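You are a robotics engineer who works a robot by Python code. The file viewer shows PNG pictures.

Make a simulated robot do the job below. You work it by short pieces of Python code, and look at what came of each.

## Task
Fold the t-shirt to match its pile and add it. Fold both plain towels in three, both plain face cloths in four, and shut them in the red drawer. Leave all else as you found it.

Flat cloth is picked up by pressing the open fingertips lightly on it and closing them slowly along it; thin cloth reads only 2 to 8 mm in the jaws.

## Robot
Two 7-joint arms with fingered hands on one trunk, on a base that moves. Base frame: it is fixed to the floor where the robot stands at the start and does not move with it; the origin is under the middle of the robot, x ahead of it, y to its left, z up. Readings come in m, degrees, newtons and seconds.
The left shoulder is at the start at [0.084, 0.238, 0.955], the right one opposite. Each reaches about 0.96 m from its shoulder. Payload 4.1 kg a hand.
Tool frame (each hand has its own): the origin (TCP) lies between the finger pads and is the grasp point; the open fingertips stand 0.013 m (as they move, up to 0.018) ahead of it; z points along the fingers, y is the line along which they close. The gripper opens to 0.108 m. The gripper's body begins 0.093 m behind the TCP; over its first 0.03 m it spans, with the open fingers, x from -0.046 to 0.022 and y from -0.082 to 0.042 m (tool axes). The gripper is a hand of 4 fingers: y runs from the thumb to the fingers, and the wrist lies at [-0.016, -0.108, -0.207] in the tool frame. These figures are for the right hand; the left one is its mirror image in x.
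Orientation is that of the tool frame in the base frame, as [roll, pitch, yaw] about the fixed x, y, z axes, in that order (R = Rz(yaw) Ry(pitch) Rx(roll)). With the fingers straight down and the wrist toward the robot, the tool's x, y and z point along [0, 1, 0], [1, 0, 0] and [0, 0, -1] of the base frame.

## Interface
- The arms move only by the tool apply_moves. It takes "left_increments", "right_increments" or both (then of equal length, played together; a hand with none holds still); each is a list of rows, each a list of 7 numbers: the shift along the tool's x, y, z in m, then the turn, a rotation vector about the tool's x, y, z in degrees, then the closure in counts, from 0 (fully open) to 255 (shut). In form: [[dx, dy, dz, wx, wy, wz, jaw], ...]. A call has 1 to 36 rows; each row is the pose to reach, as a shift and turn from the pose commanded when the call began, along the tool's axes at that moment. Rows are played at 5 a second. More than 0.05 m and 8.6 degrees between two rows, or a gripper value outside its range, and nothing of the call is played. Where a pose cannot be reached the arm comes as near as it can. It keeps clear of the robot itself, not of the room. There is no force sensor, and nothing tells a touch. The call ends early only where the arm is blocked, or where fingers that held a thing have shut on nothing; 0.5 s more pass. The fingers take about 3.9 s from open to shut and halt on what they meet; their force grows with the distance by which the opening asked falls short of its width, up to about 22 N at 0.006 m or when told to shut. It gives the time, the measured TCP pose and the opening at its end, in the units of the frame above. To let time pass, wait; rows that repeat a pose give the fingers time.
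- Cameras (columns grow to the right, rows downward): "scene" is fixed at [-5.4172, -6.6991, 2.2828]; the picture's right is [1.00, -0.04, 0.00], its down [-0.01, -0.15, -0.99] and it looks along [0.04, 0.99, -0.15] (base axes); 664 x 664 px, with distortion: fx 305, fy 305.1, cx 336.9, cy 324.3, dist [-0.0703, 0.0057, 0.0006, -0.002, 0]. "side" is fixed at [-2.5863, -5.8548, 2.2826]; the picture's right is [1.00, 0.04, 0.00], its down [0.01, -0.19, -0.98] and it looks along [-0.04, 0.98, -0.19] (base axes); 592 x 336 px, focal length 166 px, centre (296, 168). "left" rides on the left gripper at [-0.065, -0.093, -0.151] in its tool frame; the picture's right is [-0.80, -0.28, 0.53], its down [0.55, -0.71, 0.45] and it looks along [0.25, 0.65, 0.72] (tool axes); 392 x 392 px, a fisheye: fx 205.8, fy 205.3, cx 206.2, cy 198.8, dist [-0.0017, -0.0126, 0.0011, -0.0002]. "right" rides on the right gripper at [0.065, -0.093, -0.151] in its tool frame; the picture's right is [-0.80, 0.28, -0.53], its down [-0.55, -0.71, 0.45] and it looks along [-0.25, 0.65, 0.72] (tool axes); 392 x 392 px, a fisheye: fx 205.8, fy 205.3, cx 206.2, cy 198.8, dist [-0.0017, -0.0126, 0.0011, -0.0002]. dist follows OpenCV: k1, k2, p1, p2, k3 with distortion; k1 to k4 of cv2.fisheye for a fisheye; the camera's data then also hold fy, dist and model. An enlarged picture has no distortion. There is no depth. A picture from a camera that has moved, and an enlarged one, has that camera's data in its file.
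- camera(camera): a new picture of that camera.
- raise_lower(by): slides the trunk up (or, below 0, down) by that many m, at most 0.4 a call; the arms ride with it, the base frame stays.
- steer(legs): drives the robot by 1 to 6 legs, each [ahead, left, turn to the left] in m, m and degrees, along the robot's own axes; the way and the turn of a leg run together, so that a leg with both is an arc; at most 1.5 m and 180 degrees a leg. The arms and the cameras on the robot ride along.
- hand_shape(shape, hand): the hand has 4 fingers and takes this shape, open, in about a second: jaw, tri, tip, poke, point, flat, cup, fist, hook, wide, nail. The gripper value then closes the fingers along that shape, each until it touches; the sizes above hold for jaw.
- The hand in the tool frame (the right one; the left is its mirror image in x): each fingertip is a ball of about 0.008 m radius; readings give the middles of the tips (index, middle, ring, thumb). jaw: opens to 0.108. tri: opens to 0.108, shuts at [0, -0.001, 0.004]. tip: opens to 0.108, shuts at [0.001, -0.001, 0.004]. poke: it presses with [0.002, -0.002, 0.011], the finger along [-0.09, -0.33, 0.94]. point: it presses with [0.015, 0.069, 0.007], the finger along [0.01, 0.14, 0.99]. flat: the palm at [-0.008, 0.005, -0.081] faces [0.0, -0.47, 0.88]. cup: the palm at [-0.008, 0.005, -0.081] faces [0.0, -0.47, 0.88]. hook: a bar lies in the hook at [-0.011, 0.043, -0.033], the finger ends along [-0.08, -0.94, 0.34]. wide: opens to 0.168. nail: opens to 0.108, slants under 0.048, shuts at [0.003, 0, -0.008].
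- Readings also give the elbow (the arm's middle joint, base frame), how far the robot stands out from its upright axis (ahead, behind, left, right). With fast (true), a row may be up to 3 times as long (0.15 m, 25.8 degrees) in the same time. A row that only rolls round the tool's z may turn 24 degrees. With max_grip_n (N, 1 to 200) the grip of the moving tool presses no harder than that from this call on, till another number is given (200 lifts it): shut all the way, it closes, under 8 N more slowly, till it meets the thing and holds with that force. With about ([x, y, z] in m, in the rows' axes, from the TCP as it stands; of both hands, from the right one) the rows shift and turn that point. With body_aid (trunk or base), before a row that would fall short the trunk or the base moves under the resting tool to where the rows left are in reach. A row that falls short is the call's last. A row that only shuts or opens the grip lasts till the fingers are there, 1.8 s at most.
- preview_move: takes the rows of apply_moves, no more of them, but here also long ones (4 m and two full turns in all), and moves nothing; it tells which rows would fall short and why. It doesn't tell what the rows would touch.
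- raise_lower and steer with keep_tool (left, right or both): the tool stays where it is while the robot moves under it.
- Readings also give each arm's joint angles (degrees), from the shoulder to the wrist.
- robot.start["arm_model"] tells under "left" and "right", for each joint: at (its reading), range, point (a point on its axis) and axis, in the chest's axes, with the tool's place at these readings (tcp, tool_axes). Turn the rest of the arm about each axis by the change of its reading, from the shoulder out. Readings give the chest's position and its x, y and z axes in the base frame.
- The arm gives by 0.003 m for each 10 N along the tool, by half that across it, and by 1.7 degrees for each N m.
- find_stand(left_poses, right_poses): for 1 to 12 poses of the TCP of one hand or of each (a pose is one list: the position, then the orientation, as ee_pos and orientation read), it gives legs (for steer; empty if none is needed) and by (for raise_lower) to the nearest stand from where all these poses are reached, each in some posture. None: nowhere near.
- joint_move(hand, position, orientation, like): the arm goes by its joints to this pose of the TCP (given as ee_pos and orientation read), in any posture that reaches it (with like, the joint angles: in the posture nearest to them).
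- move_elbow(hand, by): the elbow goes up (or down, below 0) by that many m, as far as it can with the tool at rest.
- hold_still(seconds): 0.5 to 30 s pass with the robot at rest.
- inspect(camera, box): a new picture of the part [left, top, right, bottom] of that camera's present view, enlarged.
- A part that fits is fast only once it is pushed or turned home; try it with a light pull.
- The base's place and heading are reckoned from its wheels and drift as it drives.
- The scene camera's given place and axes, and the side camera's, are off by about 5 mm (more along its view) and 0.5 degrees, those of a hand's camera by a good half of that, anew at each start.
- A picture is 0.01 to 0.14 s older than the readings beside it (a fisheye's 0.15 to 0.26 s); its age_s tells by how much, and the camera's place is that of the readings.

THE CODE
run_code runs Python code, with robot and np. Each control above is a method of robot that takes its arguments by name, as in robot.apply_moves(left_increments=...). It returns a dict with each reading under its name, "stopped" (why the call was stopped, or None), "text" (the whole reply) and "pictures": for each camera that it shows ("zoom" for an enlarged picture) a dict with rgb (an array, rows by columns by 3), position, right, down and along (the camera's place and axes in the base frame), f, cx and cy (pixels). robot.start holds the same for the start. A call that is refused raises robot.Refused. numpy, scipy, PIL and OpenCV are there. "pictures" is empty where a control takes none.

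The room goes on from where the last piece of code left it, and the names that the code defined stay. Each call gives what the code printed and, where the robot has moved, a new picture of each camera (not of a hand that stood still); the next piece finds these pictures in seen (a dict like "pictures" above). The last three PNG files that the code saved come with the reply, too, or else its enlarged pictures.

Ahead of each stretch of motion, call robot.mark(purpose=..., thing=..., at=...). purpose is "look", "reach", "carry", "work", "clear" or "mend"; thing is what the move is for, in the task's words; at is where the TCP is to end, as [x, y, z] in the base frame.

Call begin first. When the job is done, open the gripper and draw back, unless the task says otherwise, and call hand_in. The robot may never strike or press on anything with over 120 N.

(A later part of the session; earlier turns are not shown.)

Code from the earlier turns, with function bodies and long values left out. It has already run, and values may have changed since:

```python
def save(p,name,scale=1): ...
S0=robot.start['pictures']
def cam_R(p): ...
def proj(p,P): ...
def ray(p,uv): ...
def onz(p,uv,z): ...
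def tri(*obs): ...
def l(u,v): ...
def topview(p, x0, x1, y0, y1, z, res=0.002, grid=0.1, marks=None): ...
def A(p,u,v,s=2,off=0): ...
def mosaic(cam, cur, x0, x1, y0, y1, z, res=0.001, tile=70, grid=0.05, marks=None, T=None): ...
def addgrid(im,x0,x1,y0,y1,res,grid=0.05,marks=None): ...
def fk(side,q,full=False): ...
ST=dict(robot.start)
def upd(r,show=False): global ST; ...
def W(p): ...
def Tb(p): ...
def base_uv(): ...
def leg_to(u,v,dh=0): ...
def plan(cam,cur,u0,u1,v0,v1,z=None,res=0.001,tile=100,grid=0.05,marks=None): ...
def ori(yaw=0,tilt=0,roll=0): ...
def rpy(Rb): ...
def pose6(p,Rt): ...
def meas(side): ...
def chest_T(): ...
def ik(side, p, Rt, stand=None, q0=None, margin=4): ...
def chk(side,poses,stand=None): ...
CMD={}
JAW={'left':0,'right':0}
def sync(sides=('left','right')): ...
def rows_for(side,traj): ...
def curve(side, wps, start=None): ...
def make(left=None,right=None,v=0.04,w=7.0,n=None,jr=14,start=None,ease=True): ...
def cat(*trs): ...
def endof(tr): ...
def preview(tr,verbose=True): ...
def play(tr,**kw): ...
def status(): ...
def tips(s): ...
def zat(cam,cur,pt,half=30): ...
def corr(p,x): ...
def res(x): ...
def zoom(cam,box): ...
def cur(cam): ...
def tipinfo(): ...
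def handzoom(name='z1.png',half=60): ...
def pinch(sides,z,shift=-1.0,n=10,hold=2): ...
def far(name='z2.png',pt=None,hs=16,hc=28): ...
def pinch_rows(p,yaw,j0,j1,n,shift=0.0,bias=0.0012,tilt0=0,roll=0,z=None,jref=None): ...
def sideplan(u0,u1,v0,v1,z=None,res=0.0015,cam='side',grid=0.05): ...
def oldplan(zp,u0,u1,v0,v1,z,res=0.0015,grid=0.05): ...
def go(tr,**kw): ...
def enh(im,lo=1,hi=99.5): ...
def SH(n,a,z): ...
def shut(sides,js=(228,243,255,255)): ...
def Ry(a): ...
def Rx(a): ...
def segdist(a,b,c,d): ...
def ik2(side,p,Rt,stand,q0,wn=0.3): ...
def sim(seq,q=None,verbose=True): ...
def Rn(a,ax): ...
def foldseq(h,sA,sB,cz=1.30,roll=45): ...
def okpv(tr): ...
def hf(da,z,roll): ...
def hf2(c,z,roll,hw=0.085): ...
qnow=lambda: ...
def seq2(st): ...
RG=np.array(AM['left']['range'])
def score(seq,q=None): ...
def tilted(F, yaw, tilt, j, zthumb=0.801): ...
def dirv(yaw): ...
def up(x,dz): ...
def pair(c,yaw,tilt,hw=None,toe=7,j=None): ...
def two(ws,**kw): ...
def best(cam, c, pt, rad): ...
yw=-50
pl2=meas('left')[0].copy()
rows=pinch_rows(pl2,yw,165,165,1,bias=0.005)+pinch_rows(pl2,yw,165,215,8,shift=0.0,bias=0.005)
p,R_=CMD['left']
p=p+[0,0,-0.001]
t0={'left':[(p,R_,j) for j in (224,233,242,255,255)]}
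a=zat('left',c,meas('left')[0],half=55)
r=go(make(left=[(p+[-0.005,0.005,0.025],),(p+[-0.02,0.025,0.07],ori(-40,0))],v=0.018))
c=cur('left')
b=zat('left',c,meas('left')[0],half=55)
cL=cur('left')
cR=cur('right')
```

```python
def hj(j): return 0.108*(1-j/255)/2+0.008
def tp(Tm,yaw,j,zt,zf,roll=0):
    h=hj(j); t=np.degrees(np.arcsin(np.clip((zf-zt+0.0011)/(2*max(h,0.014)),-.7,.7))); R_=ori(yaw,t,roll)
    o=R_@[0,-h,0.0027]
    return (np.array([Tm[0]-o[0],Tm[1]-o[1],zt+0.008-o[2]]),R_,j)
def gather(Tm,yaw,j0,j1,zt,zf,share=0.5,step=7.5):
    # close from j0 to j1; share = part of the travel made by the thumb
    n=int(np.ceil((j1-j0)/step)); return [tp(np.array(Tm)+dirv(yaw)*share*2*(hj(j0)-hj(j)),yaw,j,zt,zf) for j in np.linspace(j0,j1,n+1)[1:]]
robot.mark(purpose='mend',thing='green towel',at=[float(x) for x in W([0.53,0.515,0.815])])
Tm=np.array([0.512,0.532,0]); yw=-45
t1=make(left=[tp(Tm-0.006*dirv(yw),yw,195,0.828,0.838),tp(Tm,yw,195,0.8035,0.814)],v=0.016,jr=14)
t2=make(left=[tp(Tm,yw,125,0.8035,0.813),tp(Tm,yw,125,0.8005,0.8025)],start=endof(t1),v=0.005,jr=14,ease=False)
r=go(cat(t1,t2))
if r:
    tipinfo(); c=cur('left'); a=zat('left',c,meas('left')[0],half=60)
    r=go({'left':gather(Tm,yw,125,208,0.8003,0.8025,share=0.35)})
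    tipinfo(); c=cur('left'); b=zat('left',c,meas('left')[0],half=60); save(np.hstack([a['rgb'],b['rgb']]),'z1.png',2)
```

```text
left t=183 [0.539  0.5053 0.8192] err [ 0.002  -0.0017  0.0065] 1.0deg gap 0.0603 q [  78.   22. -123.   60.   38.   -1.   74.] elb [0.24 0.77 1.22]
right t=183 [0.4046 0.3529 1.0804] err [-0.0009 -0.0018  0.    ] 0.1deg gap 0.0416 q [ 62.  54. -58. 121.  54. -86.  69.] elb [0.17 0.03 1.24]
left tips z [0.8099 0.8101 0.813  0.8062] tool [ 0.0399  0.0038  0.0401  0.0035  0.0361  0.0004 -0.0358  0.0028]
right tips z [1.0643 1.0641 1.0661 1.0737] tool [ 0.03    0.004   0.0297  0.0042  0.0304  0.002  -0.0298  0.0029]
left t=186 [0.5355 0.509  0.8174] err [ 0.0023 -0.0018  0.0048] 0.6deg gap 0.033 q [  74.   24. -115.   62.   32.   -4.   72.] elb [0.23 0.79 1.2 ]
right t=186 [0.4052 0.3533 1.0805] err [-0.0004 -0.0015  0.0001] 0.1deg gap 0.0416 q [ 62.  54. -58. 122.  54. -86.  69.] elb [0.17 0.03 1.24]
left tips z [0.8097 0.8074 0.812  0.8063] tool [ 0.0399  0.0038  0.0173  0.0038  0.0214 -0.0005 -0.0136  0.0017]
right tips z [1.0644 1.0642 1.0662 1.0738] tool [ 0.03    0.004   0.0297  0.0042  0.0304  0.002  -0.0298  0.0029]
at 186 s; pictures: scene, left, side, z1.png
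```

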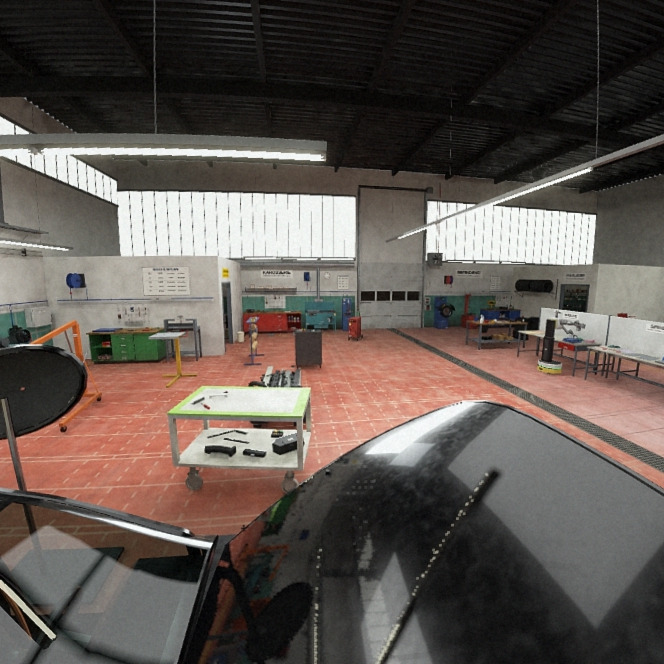

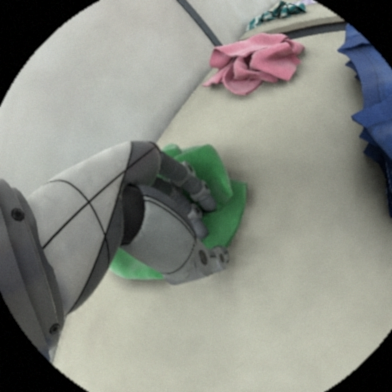

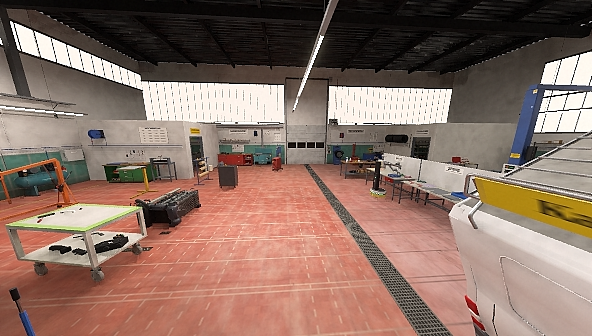

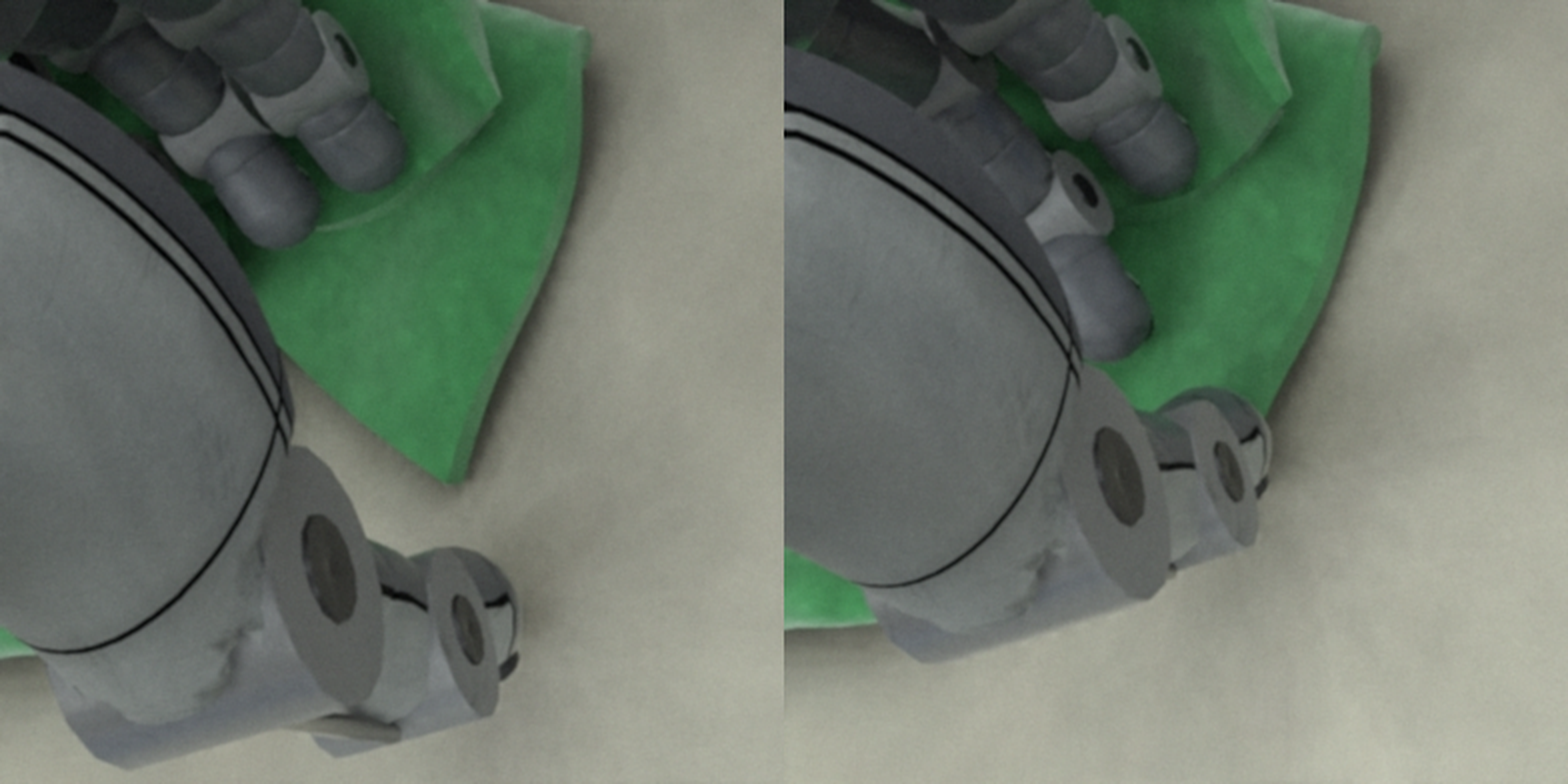

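```python
p,R_=CMD['left']
r=go(make(left=[(p+[0,0,0.012],),(p-dirv(yw)*0.02+[0,0,0.035],ori(yw,-10),200)],v=0.015))
cL=cur('left'); cR=cur('right')
save(np.hstack([plan('left',cL,0.46,0.64,0.42,0.60,z=0.805,res=0.0003,tile=60,grid=0.02),plan('right',cR,0.46,0.64,0.42,0.60,z=0.805,res=0.0003,tile=60,grid=0.02)]),'z1.png')
```

```text
left t=189 [0.5192 0.5253 0.8474] err [ 0.0002  0.0003 -0.0002] 0.2deg gap 0.0226 q [  89.   18. -143.   54.    2.   17.  128.] elb [0.25 0.73 1.29]
right t=189 [0.4057 0.3539 1.0799] err [ 0.0002 -0.0008 -0.0005] 0.1deg gap 0.0416 q [ 62.  54. -58. 122.  54. -86.  69.] elb [0.17 0.03 1.24]
at 189 s; pictures: scene, left, side, z1.png
```

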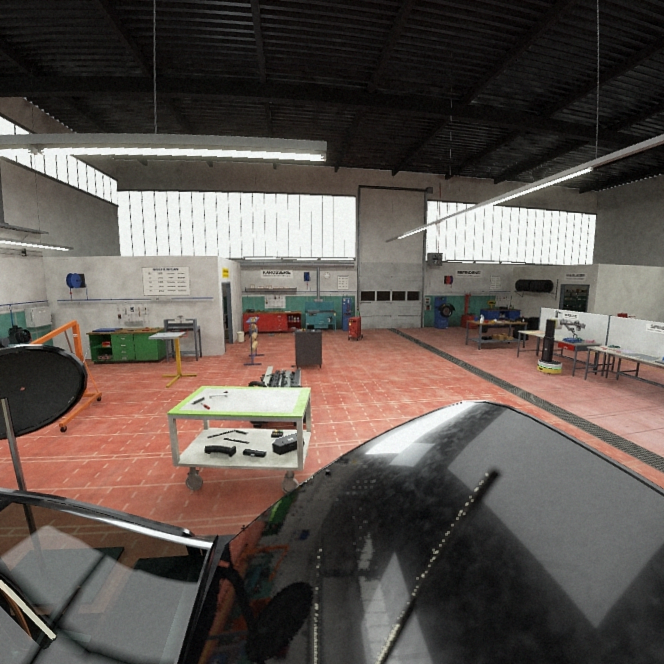

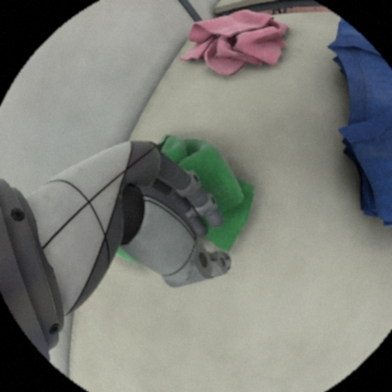

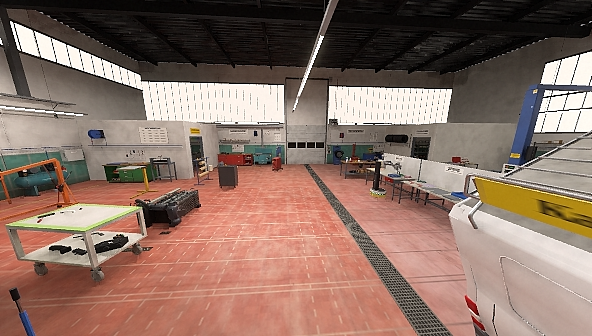

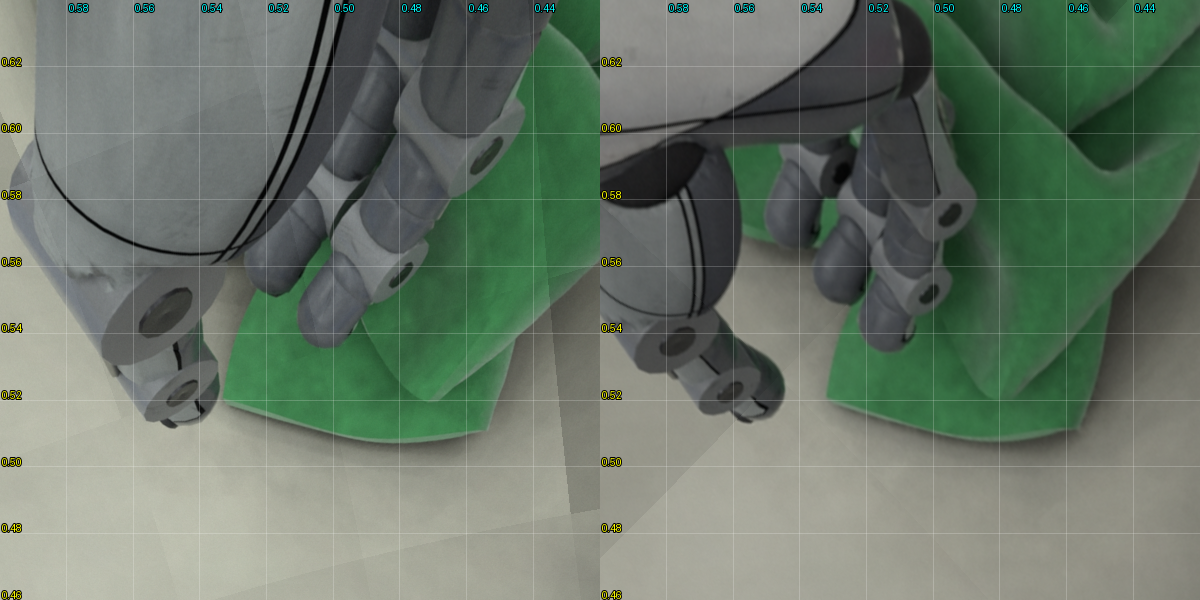

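```python
status()
```

```text
left t=189 [0.5192 0.5253 0.8474] err [ 0.0002  0.0003 -0.0002] 0.2deg gap 0.0226 q [  89.   18. -143.   54.    2.   17.  128.] elb [0.25 0.73 1.29]
right t=189 [0.4057 0.3539 1.0799] err [ 0.0002 -0.0008 -0.0005] 0.1deg gap 0.0416 q [ 62.  54. -58. 122.  54. -86.  69.] elb [0.17 0.03 1.24]
at 189 s; pictures: none, as the robot has not moved
```

```python
L=cur('left'); R=cur('right')
save(np.hstack([L['rgb'],R['rgb']]),'z1.png',2)
a,b=far(pt=(0.55,0.45,0.85),hs=26,hc=40)
print(RG)
```

```text
[[ -66.  170.]
 [ -23.  147.]
 [-147.  147.]
 [   2.  144.]
 [-164.  164.]
 [-115.  115.]
 [-172.  172.]]
at 189 s; pictures: z1.png, z2.png
```

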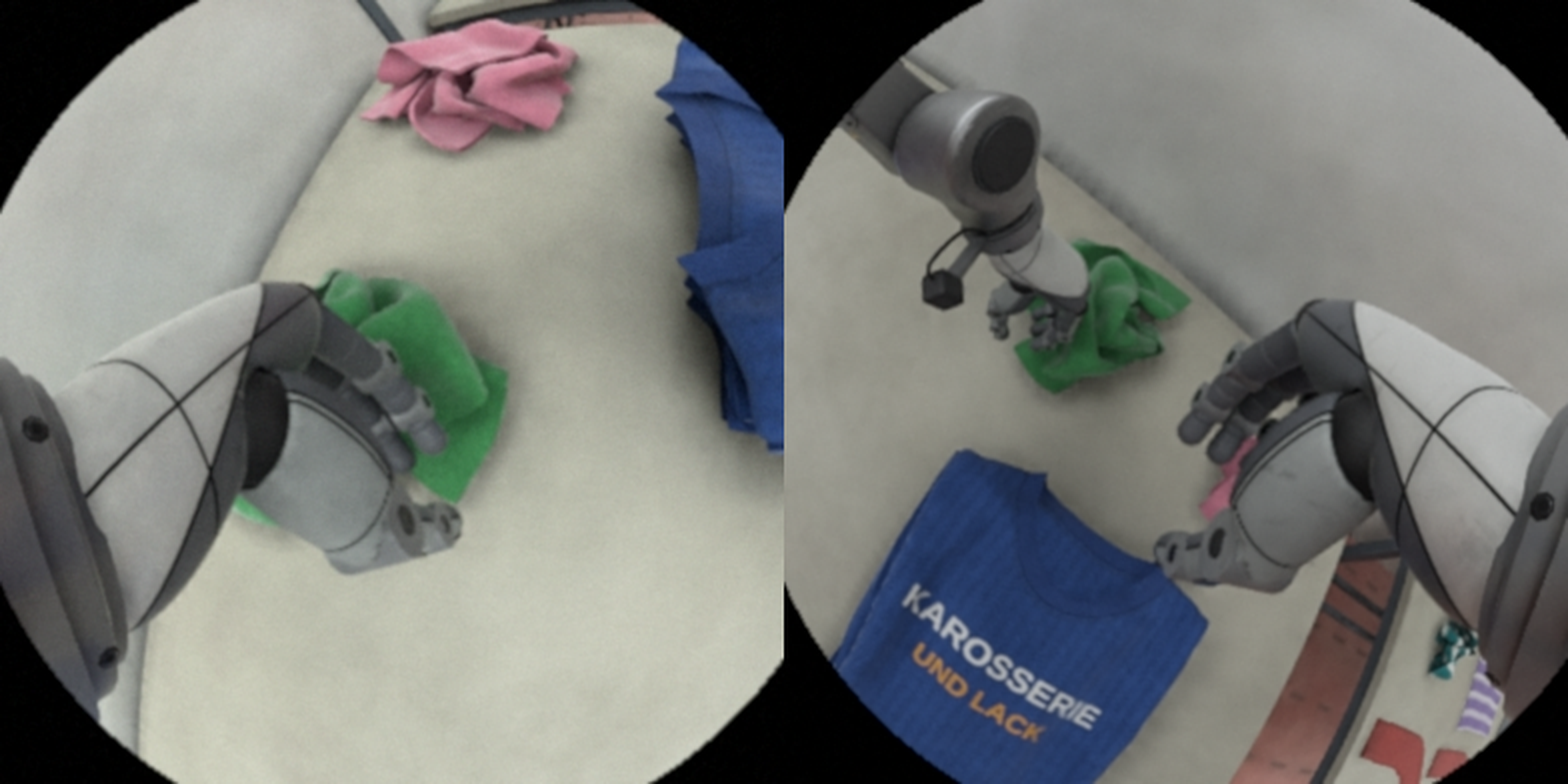

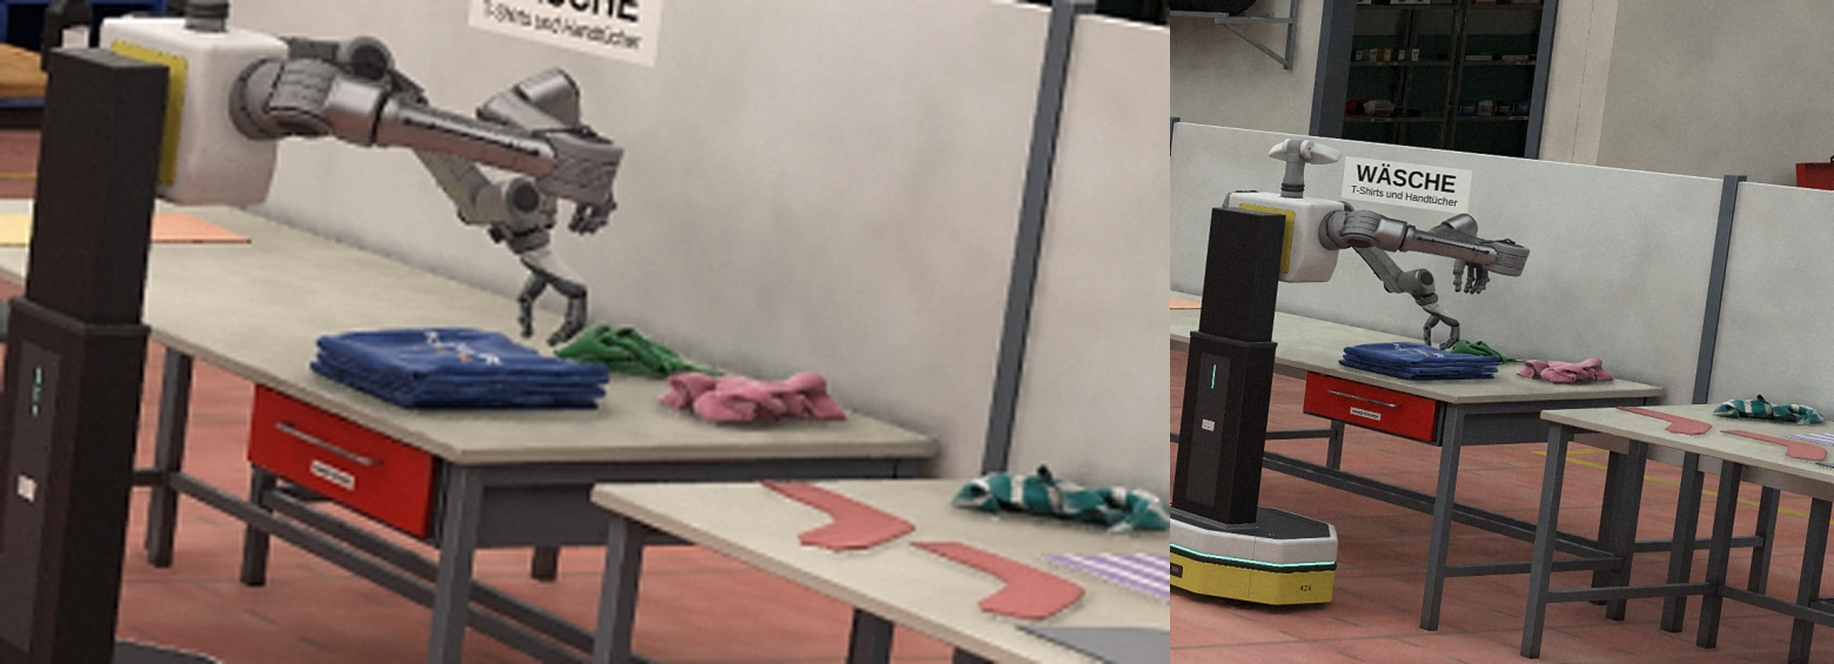

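```python
zl=zoom('left',[150,120,290,260]); zr=zoom('right',[100,105,215,220])
print(zl['rgb'].shape,zr['rgb'].shape)
save(np.hstack([zl['rgb'],zr['rgb']]),'z1.png',2)
pl=plan('left',L,0.40,0.80,0.34,0.66,z=0.805,res=0.0005)
pr=plan('right',R,0.40,0.80,0.34,0.66,z=0.805,res=0.0005)
save(np.hstack([pl,pr]),'z2.png')
```

```text
(392, 392, 3) (392, 392, 3)
at 189 s; pictures: z1.png, z2.png
```

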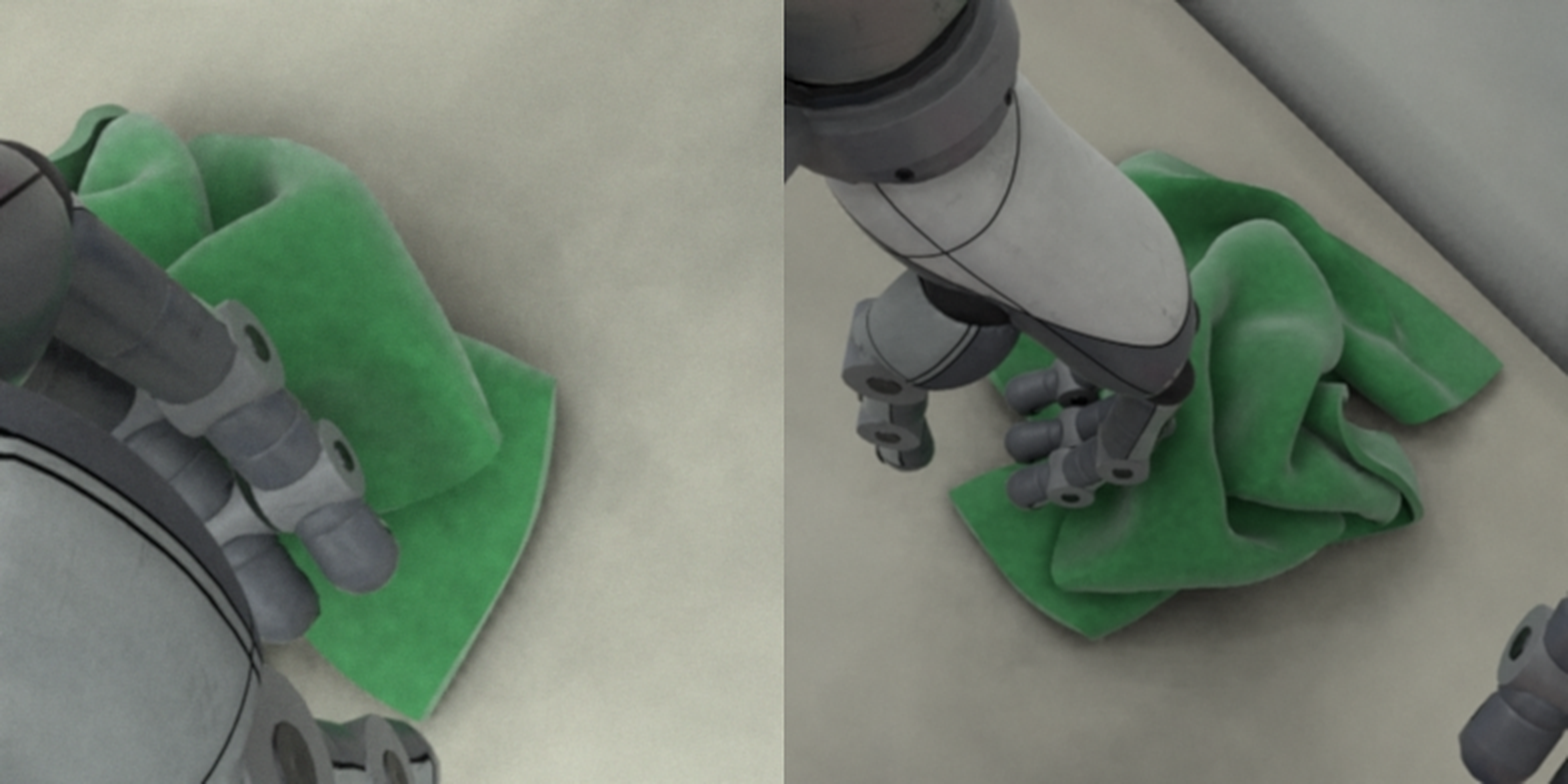

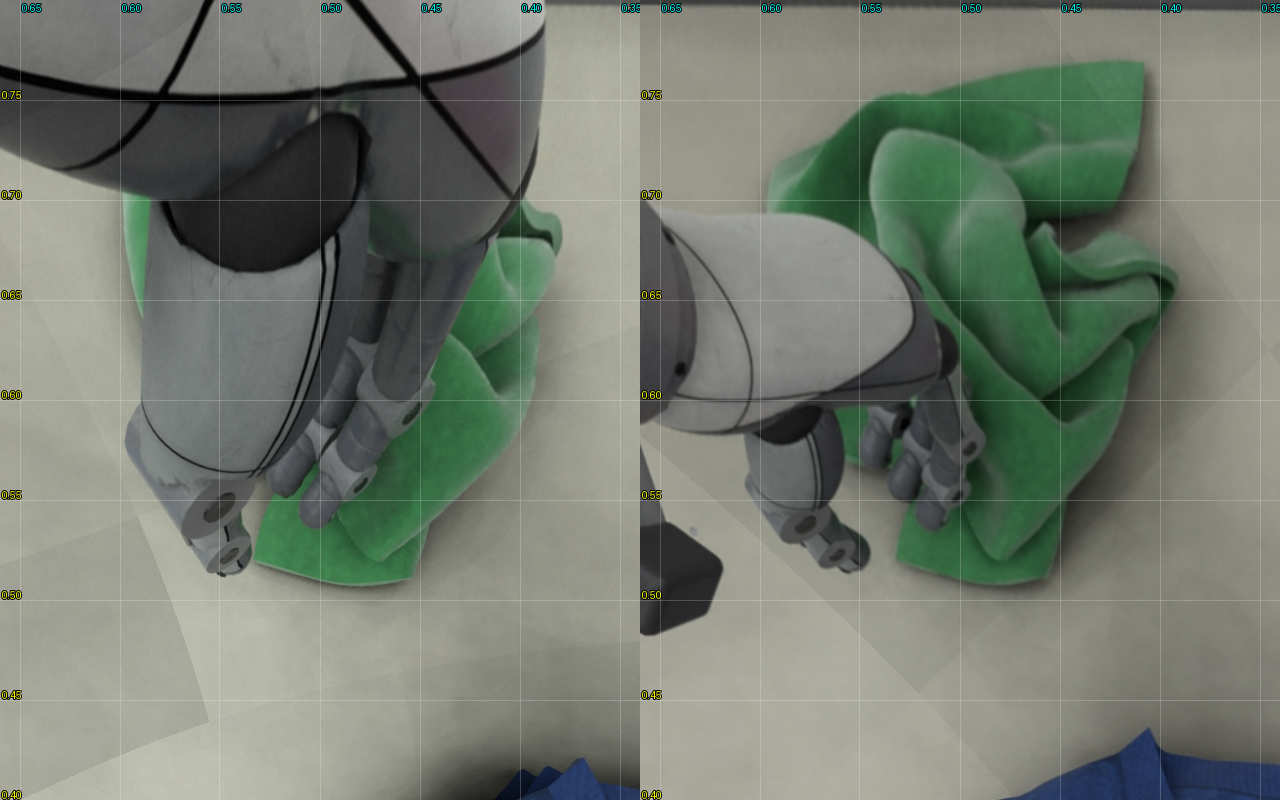

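```python
for nm,a,b in [('apex',(497,452),(1055,583)),('G1',(424,718),(950,492)),('kink',(555,381),(1097,638)),('foldR',(280,200),(1228,537))]:
    X,e=tri(A(zl,*a),A(zr,*b,off=784)); print(nm,Tb(X).round(3),e)
print(ST['text'] if 'text' in ST else ST.keys())
# side view of the heap
u,v=proj(S0['side'],W([0.58,0.49,0.84]))[0]; a=zoom('side',[u-7,v-4,u+7,v+4]); save(a,'z1.png',2)
```

```text
apex [0.511 0.478 0.825] [0.0, 0.0]
G1 [0.521 0.532 0.803] [0.0008, 0.0008]
kink [0.511 0.455 0.808] [0.001, 0.001]
foldR [0.554 0.443 0.86 ] [0.0013, 0.0013]
time: 0.0
left_ee_pos: [0.5736, 0.3534, 0.8644]
left_orientation: [-179.9, 0.1, 90.0]
left_finger_gap: 0.1076
left_shape: jaw
left_fingertips: [[-0.0089, 0.061, 0.0041], [0.0097, 0.0614, 0.0037], [0.0282, 0.0612, 0.0], [0.0072, -0.0611, 0.0027]]
left_joint angles: [38.9, 66.1, -9.8, 130.2, 63.1, -100.9, 50.8]
left_elbow: [0.268, 0.563, 0.867]
right_ee_pos: [0.5593, -0.0532, 0.8323]
right_orientation: [-179.9, 0.1, 90.0]
right_finger_gap: 0.1079
right_shape: jaw
right_fingertips: [[0.0093, 0.0606, 0.0036], [-0.0101, 0.0619, 0.0038], [-0.0279, 0.0614, 0.0], [-0.0067, -0.0606, 0.0018]]
right_joint angles: [86.8, 48.4, -60.2, 113.2, -116.0, 94.2, -100.7]
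right_elbow: [0.434, -0.401, 1.018]
trunk travel left (down, up): [-0.457, 0.483]
robot x, y, heading: [-0.0017, -0.0007, 0.2]
stands out: [0.66, 0.29, 0.65, 0.47]
chest position: [0.0038, 0.001, 0.9497]
chest axes: [[1.0, 0.0, -0.004], [0.0, 1.0, -0.0011], [0.004, 0.0011, 1.0]]
at 189 s; pictures: z1.png
```

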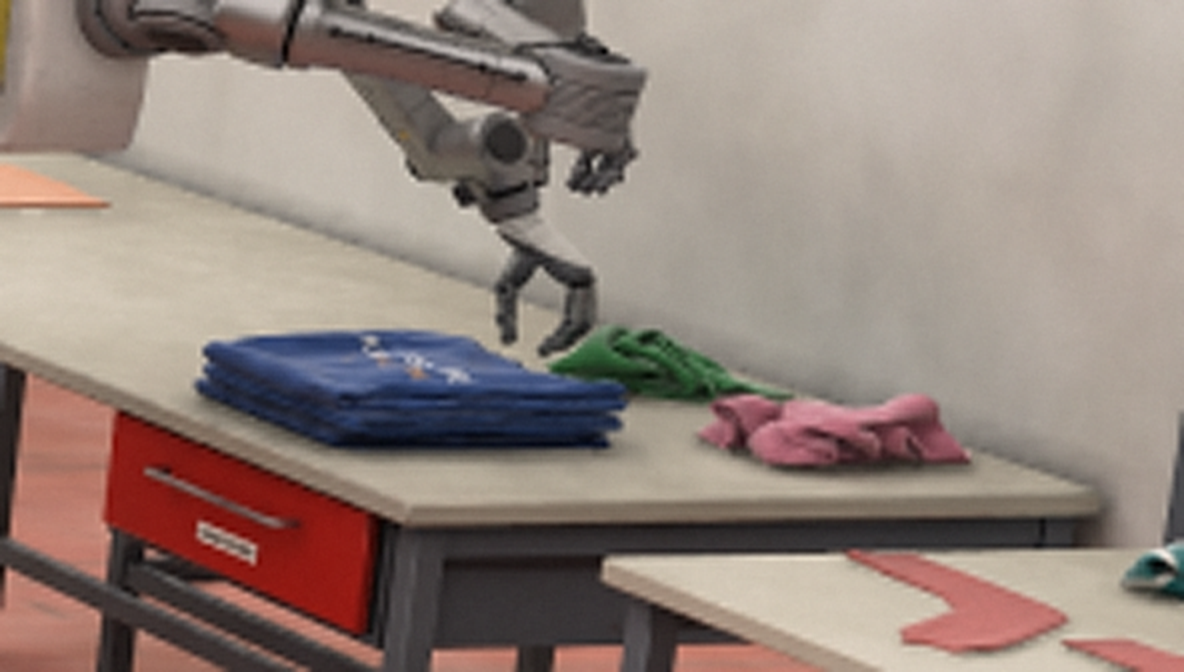

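```python
def curvematch(pa,ptsa,pb,ptsb,offa=0,offb=784):
    pb_=np.array(ptsb,float); d=np.r_[0,np.cumsum(np.linalg.norm(np.diff(pb_,axis=0),axis=1))]; s=np.linspace(0,d[-1],150)
    B=np.c_[np.interp(s,d,pb_[:,0]),np.interp(s,d,pb_[:,1])]
    for a in ptsa:
        rs=[tri(A(pa,*a,off=offa),A(pb,*b,off=offb)) for b in B]; k=int(np.argmin([r[1][0] for r in rs]))
        print(a,B[k].round(),Tb(rs[k][0]).round(3),rs[k][1])
curvematch(zl,[(170,270),(215,237),(255,215),(280,200)],zr,[(1195,300),(1208,370),(1215,440),(1226,490),(1228,537)])
curvematch(zl,[(345,170),(400,250),(450,330),(490,420)],zr,[(1340,540),(1250,585),(1150,590),(1070,590)])
st=(*base_uv(),1.30)
for yaw,tilt in [(-40,0),(-30,10),(-20,15),(-40,15)]:
    print(yaw,tilt); sim([(st,((0.56,0.47,0.85),ori(yaw,tilt)),None),(st,((0.55,0.52,1.05),ori(yaw/2,25)),None),(st,((0.42,0.62,1.27),ori(-10,40)),None)],q=qnow())
```

```text
(170, 270) [1220.  461.] [0.571 0.463 0.867] [0.0, 0.0]
(215, 237) [1226.  490.] [0.565 0.454 0.865] [0.0001, 0.0001]
(255, 215) [1227.  514.] [0.558 0.448 0.863] [0.0001, 0.0001]
(280, 200) [1228.  529.] [0.554 0.444 0.863] [0.0, 0.0]
(345, 170) [1256.  582.] [0.557 0.425 0.841] [0.0, 0.0]
(400, 250) [1192.  588.] [0.54  0.441 0.836] [0.0, 0.0]
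(450, 330) [1132.  590.] [0.525 0.456 0.832] [0.0, 0.0]
(490, 420) [1078.  590.] [0.516 0.471 0.823] [0.0001, 0.0001]
-40 0
 L e0.000 [  84   12 -139   45   10   11  125] elb[0.25 0.7  1.25]
 L e0.000 [  96   39 -122   94    1  -38  129] elb[0.24 0.84 1.38]
 L e0.000 [ 109   68 -114  136    5  -67  120] elb[0.13 0.98 1.48]
-30 10
 L e0.000 [  81   18 -127   57    2  -11  127] elb[0.25 0.75 1.24]
 L e0.000 [  95   38 -119   95    7  -45  125] elb[0.24 0.84 1.37]
 L e0.000 [ 105   68 -110  136    6  -68  117] elb[0.13 0.99 1.46]
-20 15
 L e0.000 [  81   17 -128   63    4  -26  133] elb[0.25 0.74 1.24]
 L e0.000 [  96   36 -120   96   12  -50  126] elb[0.24 0.83 1.37]
 L e0.000 [ 105   68 -110  136    6  -68  117] elb[0.13 0.98 1.46]
-40 15
 L e0.000 [  70   22 -107   53  -11   -4  111] elb[0.23 0.79 1.18]
 L e0.000 [  86   41 -106   95    6  -42  111] elb[0.23 0.87 1.32]
 L e0.000 [ 93  68 -96 136   8 -71 108] elb[0.14 1.   1.42]
at 189 s; pictures: none, as the robot has not moved
```

```python
g=np.array([0.563,0.467,0.846]); Rg=ori(-30,10)
robot.mark(purpose='reach',thing='green towel',at=[float(x) for x in W(g)])
t1=make(left=[((0.525,0.510,0.888),ori(-38,0),130),((0.558,0.474,0.893),ori(-31,9),70),(g,Rg,65)],v=0.03,w=6,jr=16)
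t2={'left':[(g,Rg,j) for j in (100,150,200,255,255)]}
r=go(cat(t1,t2))
if r: 
    tipinfo(); handzoom(half=70); far(pt=meas('left')[0],hs=12,hc=20)
```

```text
left t=194 [0.5632 0.4664 0.8461] err [ 0.0002 -0.0006  0.0001] 0.3deg gap 0.0185 q [  82.   17. -129.   54.   -6.   -9.  137.] elb [0.25 0.74 1.24]
right t=194 [0.4056 0.3532 1.0801] err [ 0.     -0.0015 -0.0003] 0.1deg gap 0.0416 q [ 62.  54. -58. 122.  54. -86.  69.] elb [0.17 0.03 1.24]
left tips z [0.8378 0.8375 0.8396 0.839 ] tool [ 0.013   0.0026  0.017   0.0036  0.0137  0.0007 -0.0046 -0.0017]
right tips z [1.064  1.0638 1.0658 1.0734] tool [ 0.03    0.004   0.0297  0.0042  0.0304  0.002  -0.0298  0.0029]
at 194 s; pictures: scene, left, side, z1.png, z2.png
```

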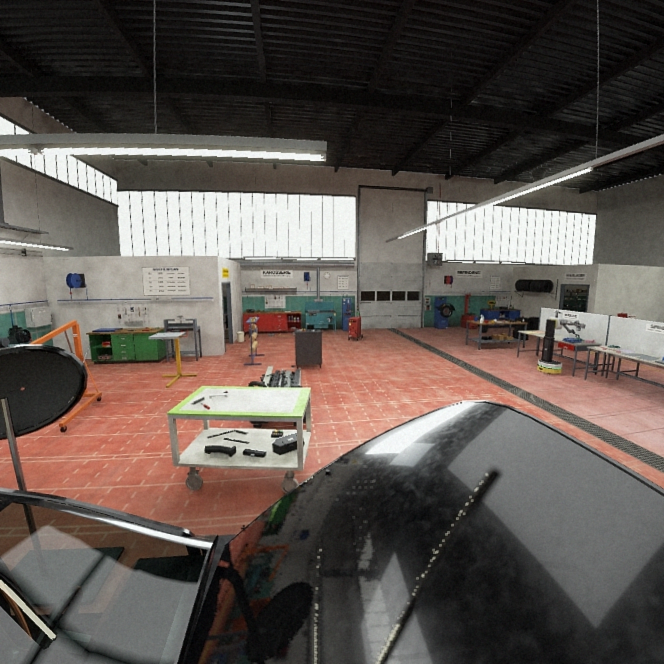

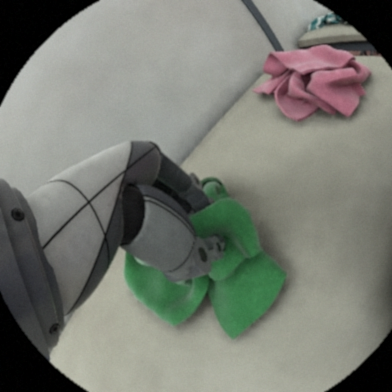

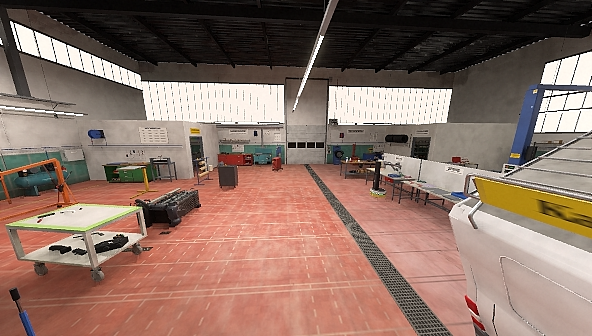

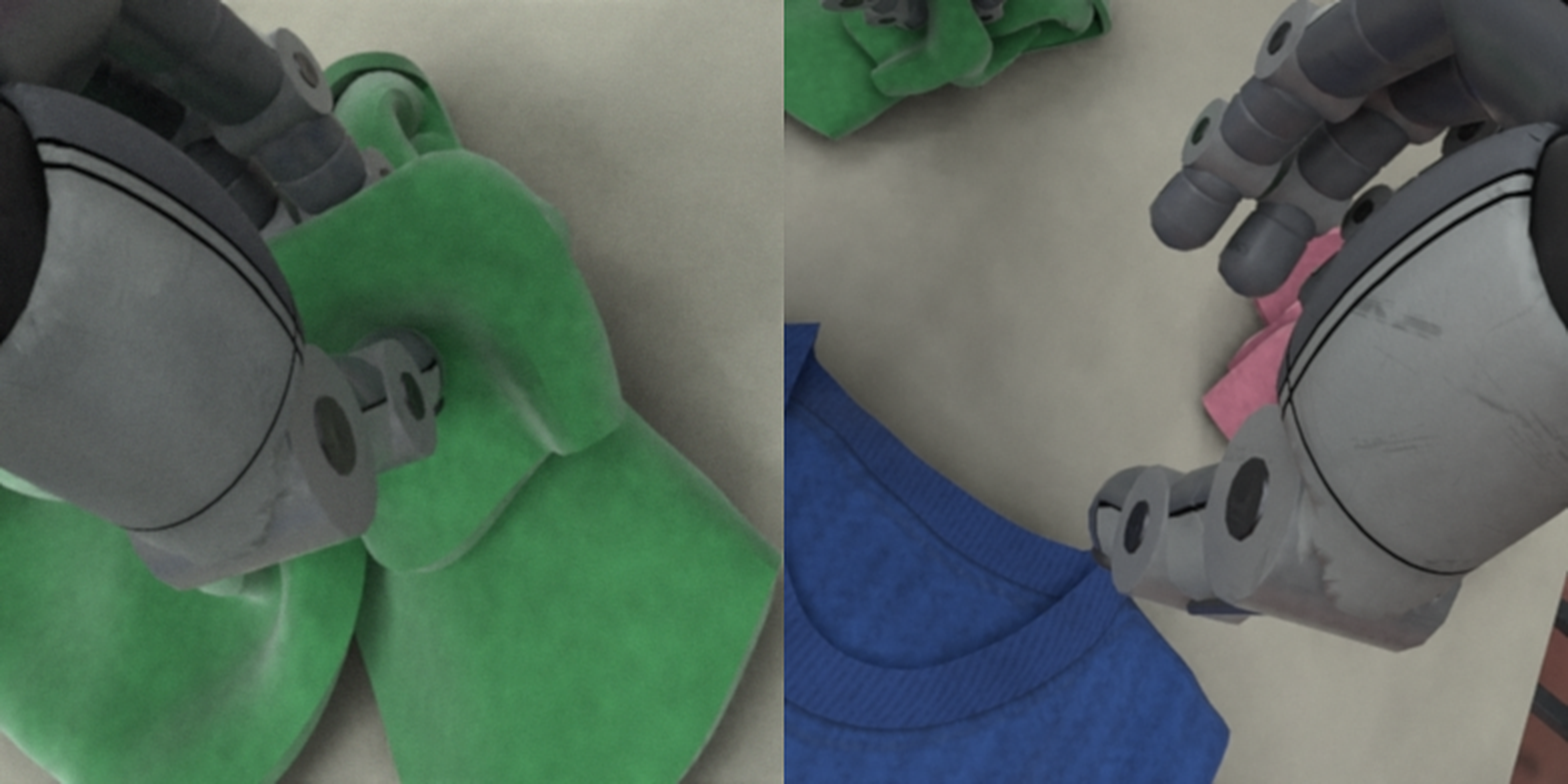

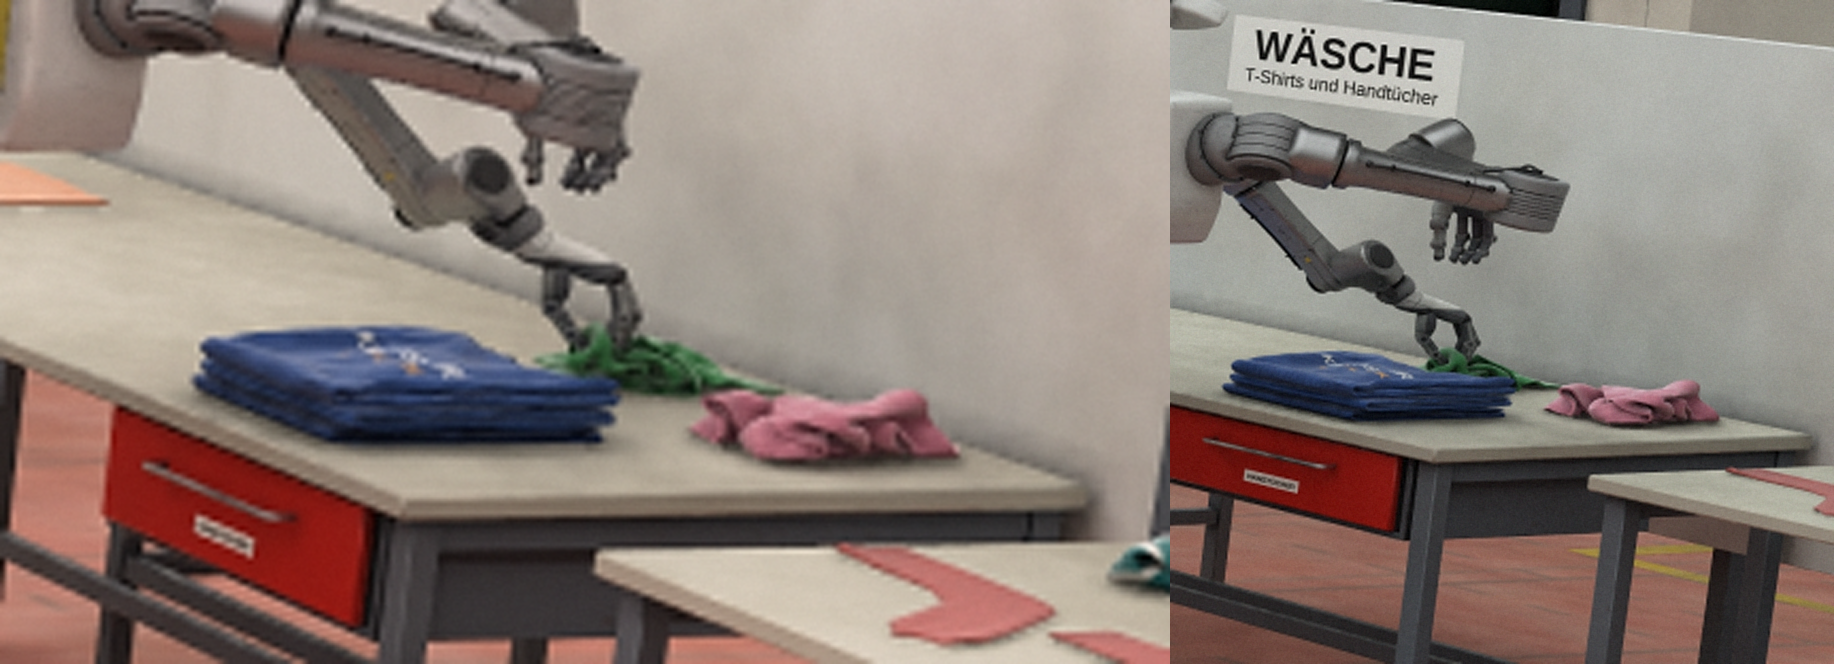

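```python
h=np.array([0.42,0.62,1.24])
robot.mark(purpose='carry',thing='green towel',at=[float(x) for x in W(h)])
r=go(make(left=[((0.56,0.50,0.98),ori(-22,20),255),((0.51,0.57,1.14),ori(-12,32),255),(h,ori(-5,40),255)],v=0.04))
if r:
    L=cur('left'); R=cur('right'); save(np.hstack([L['rgb'],R['rgb']]),'z1.png',2); far(pt=h-[0,0,0.2],hs=26,hc=34)
```

```text
left t=198 [0.4193 0.6209 1.2401] err [-0.0007  0.0009  0.0001] 0.3deg gap 0.0068 q [ 113.   63. -123.  136.    4.  -74.  129.] elb [0.14 0.95 1.49]
right t=198 [0.4058 0.3542 1.0801] err [ 0.0002 -0.0005 -0.0003] 0.1deg gap 0.0416 q [ 62.  54. -58. 121.  54. -86.  69.] elb [0.17 0.03 1.24]
at 199 s; pictures: scene, left, side, z1.png, z2.png
```

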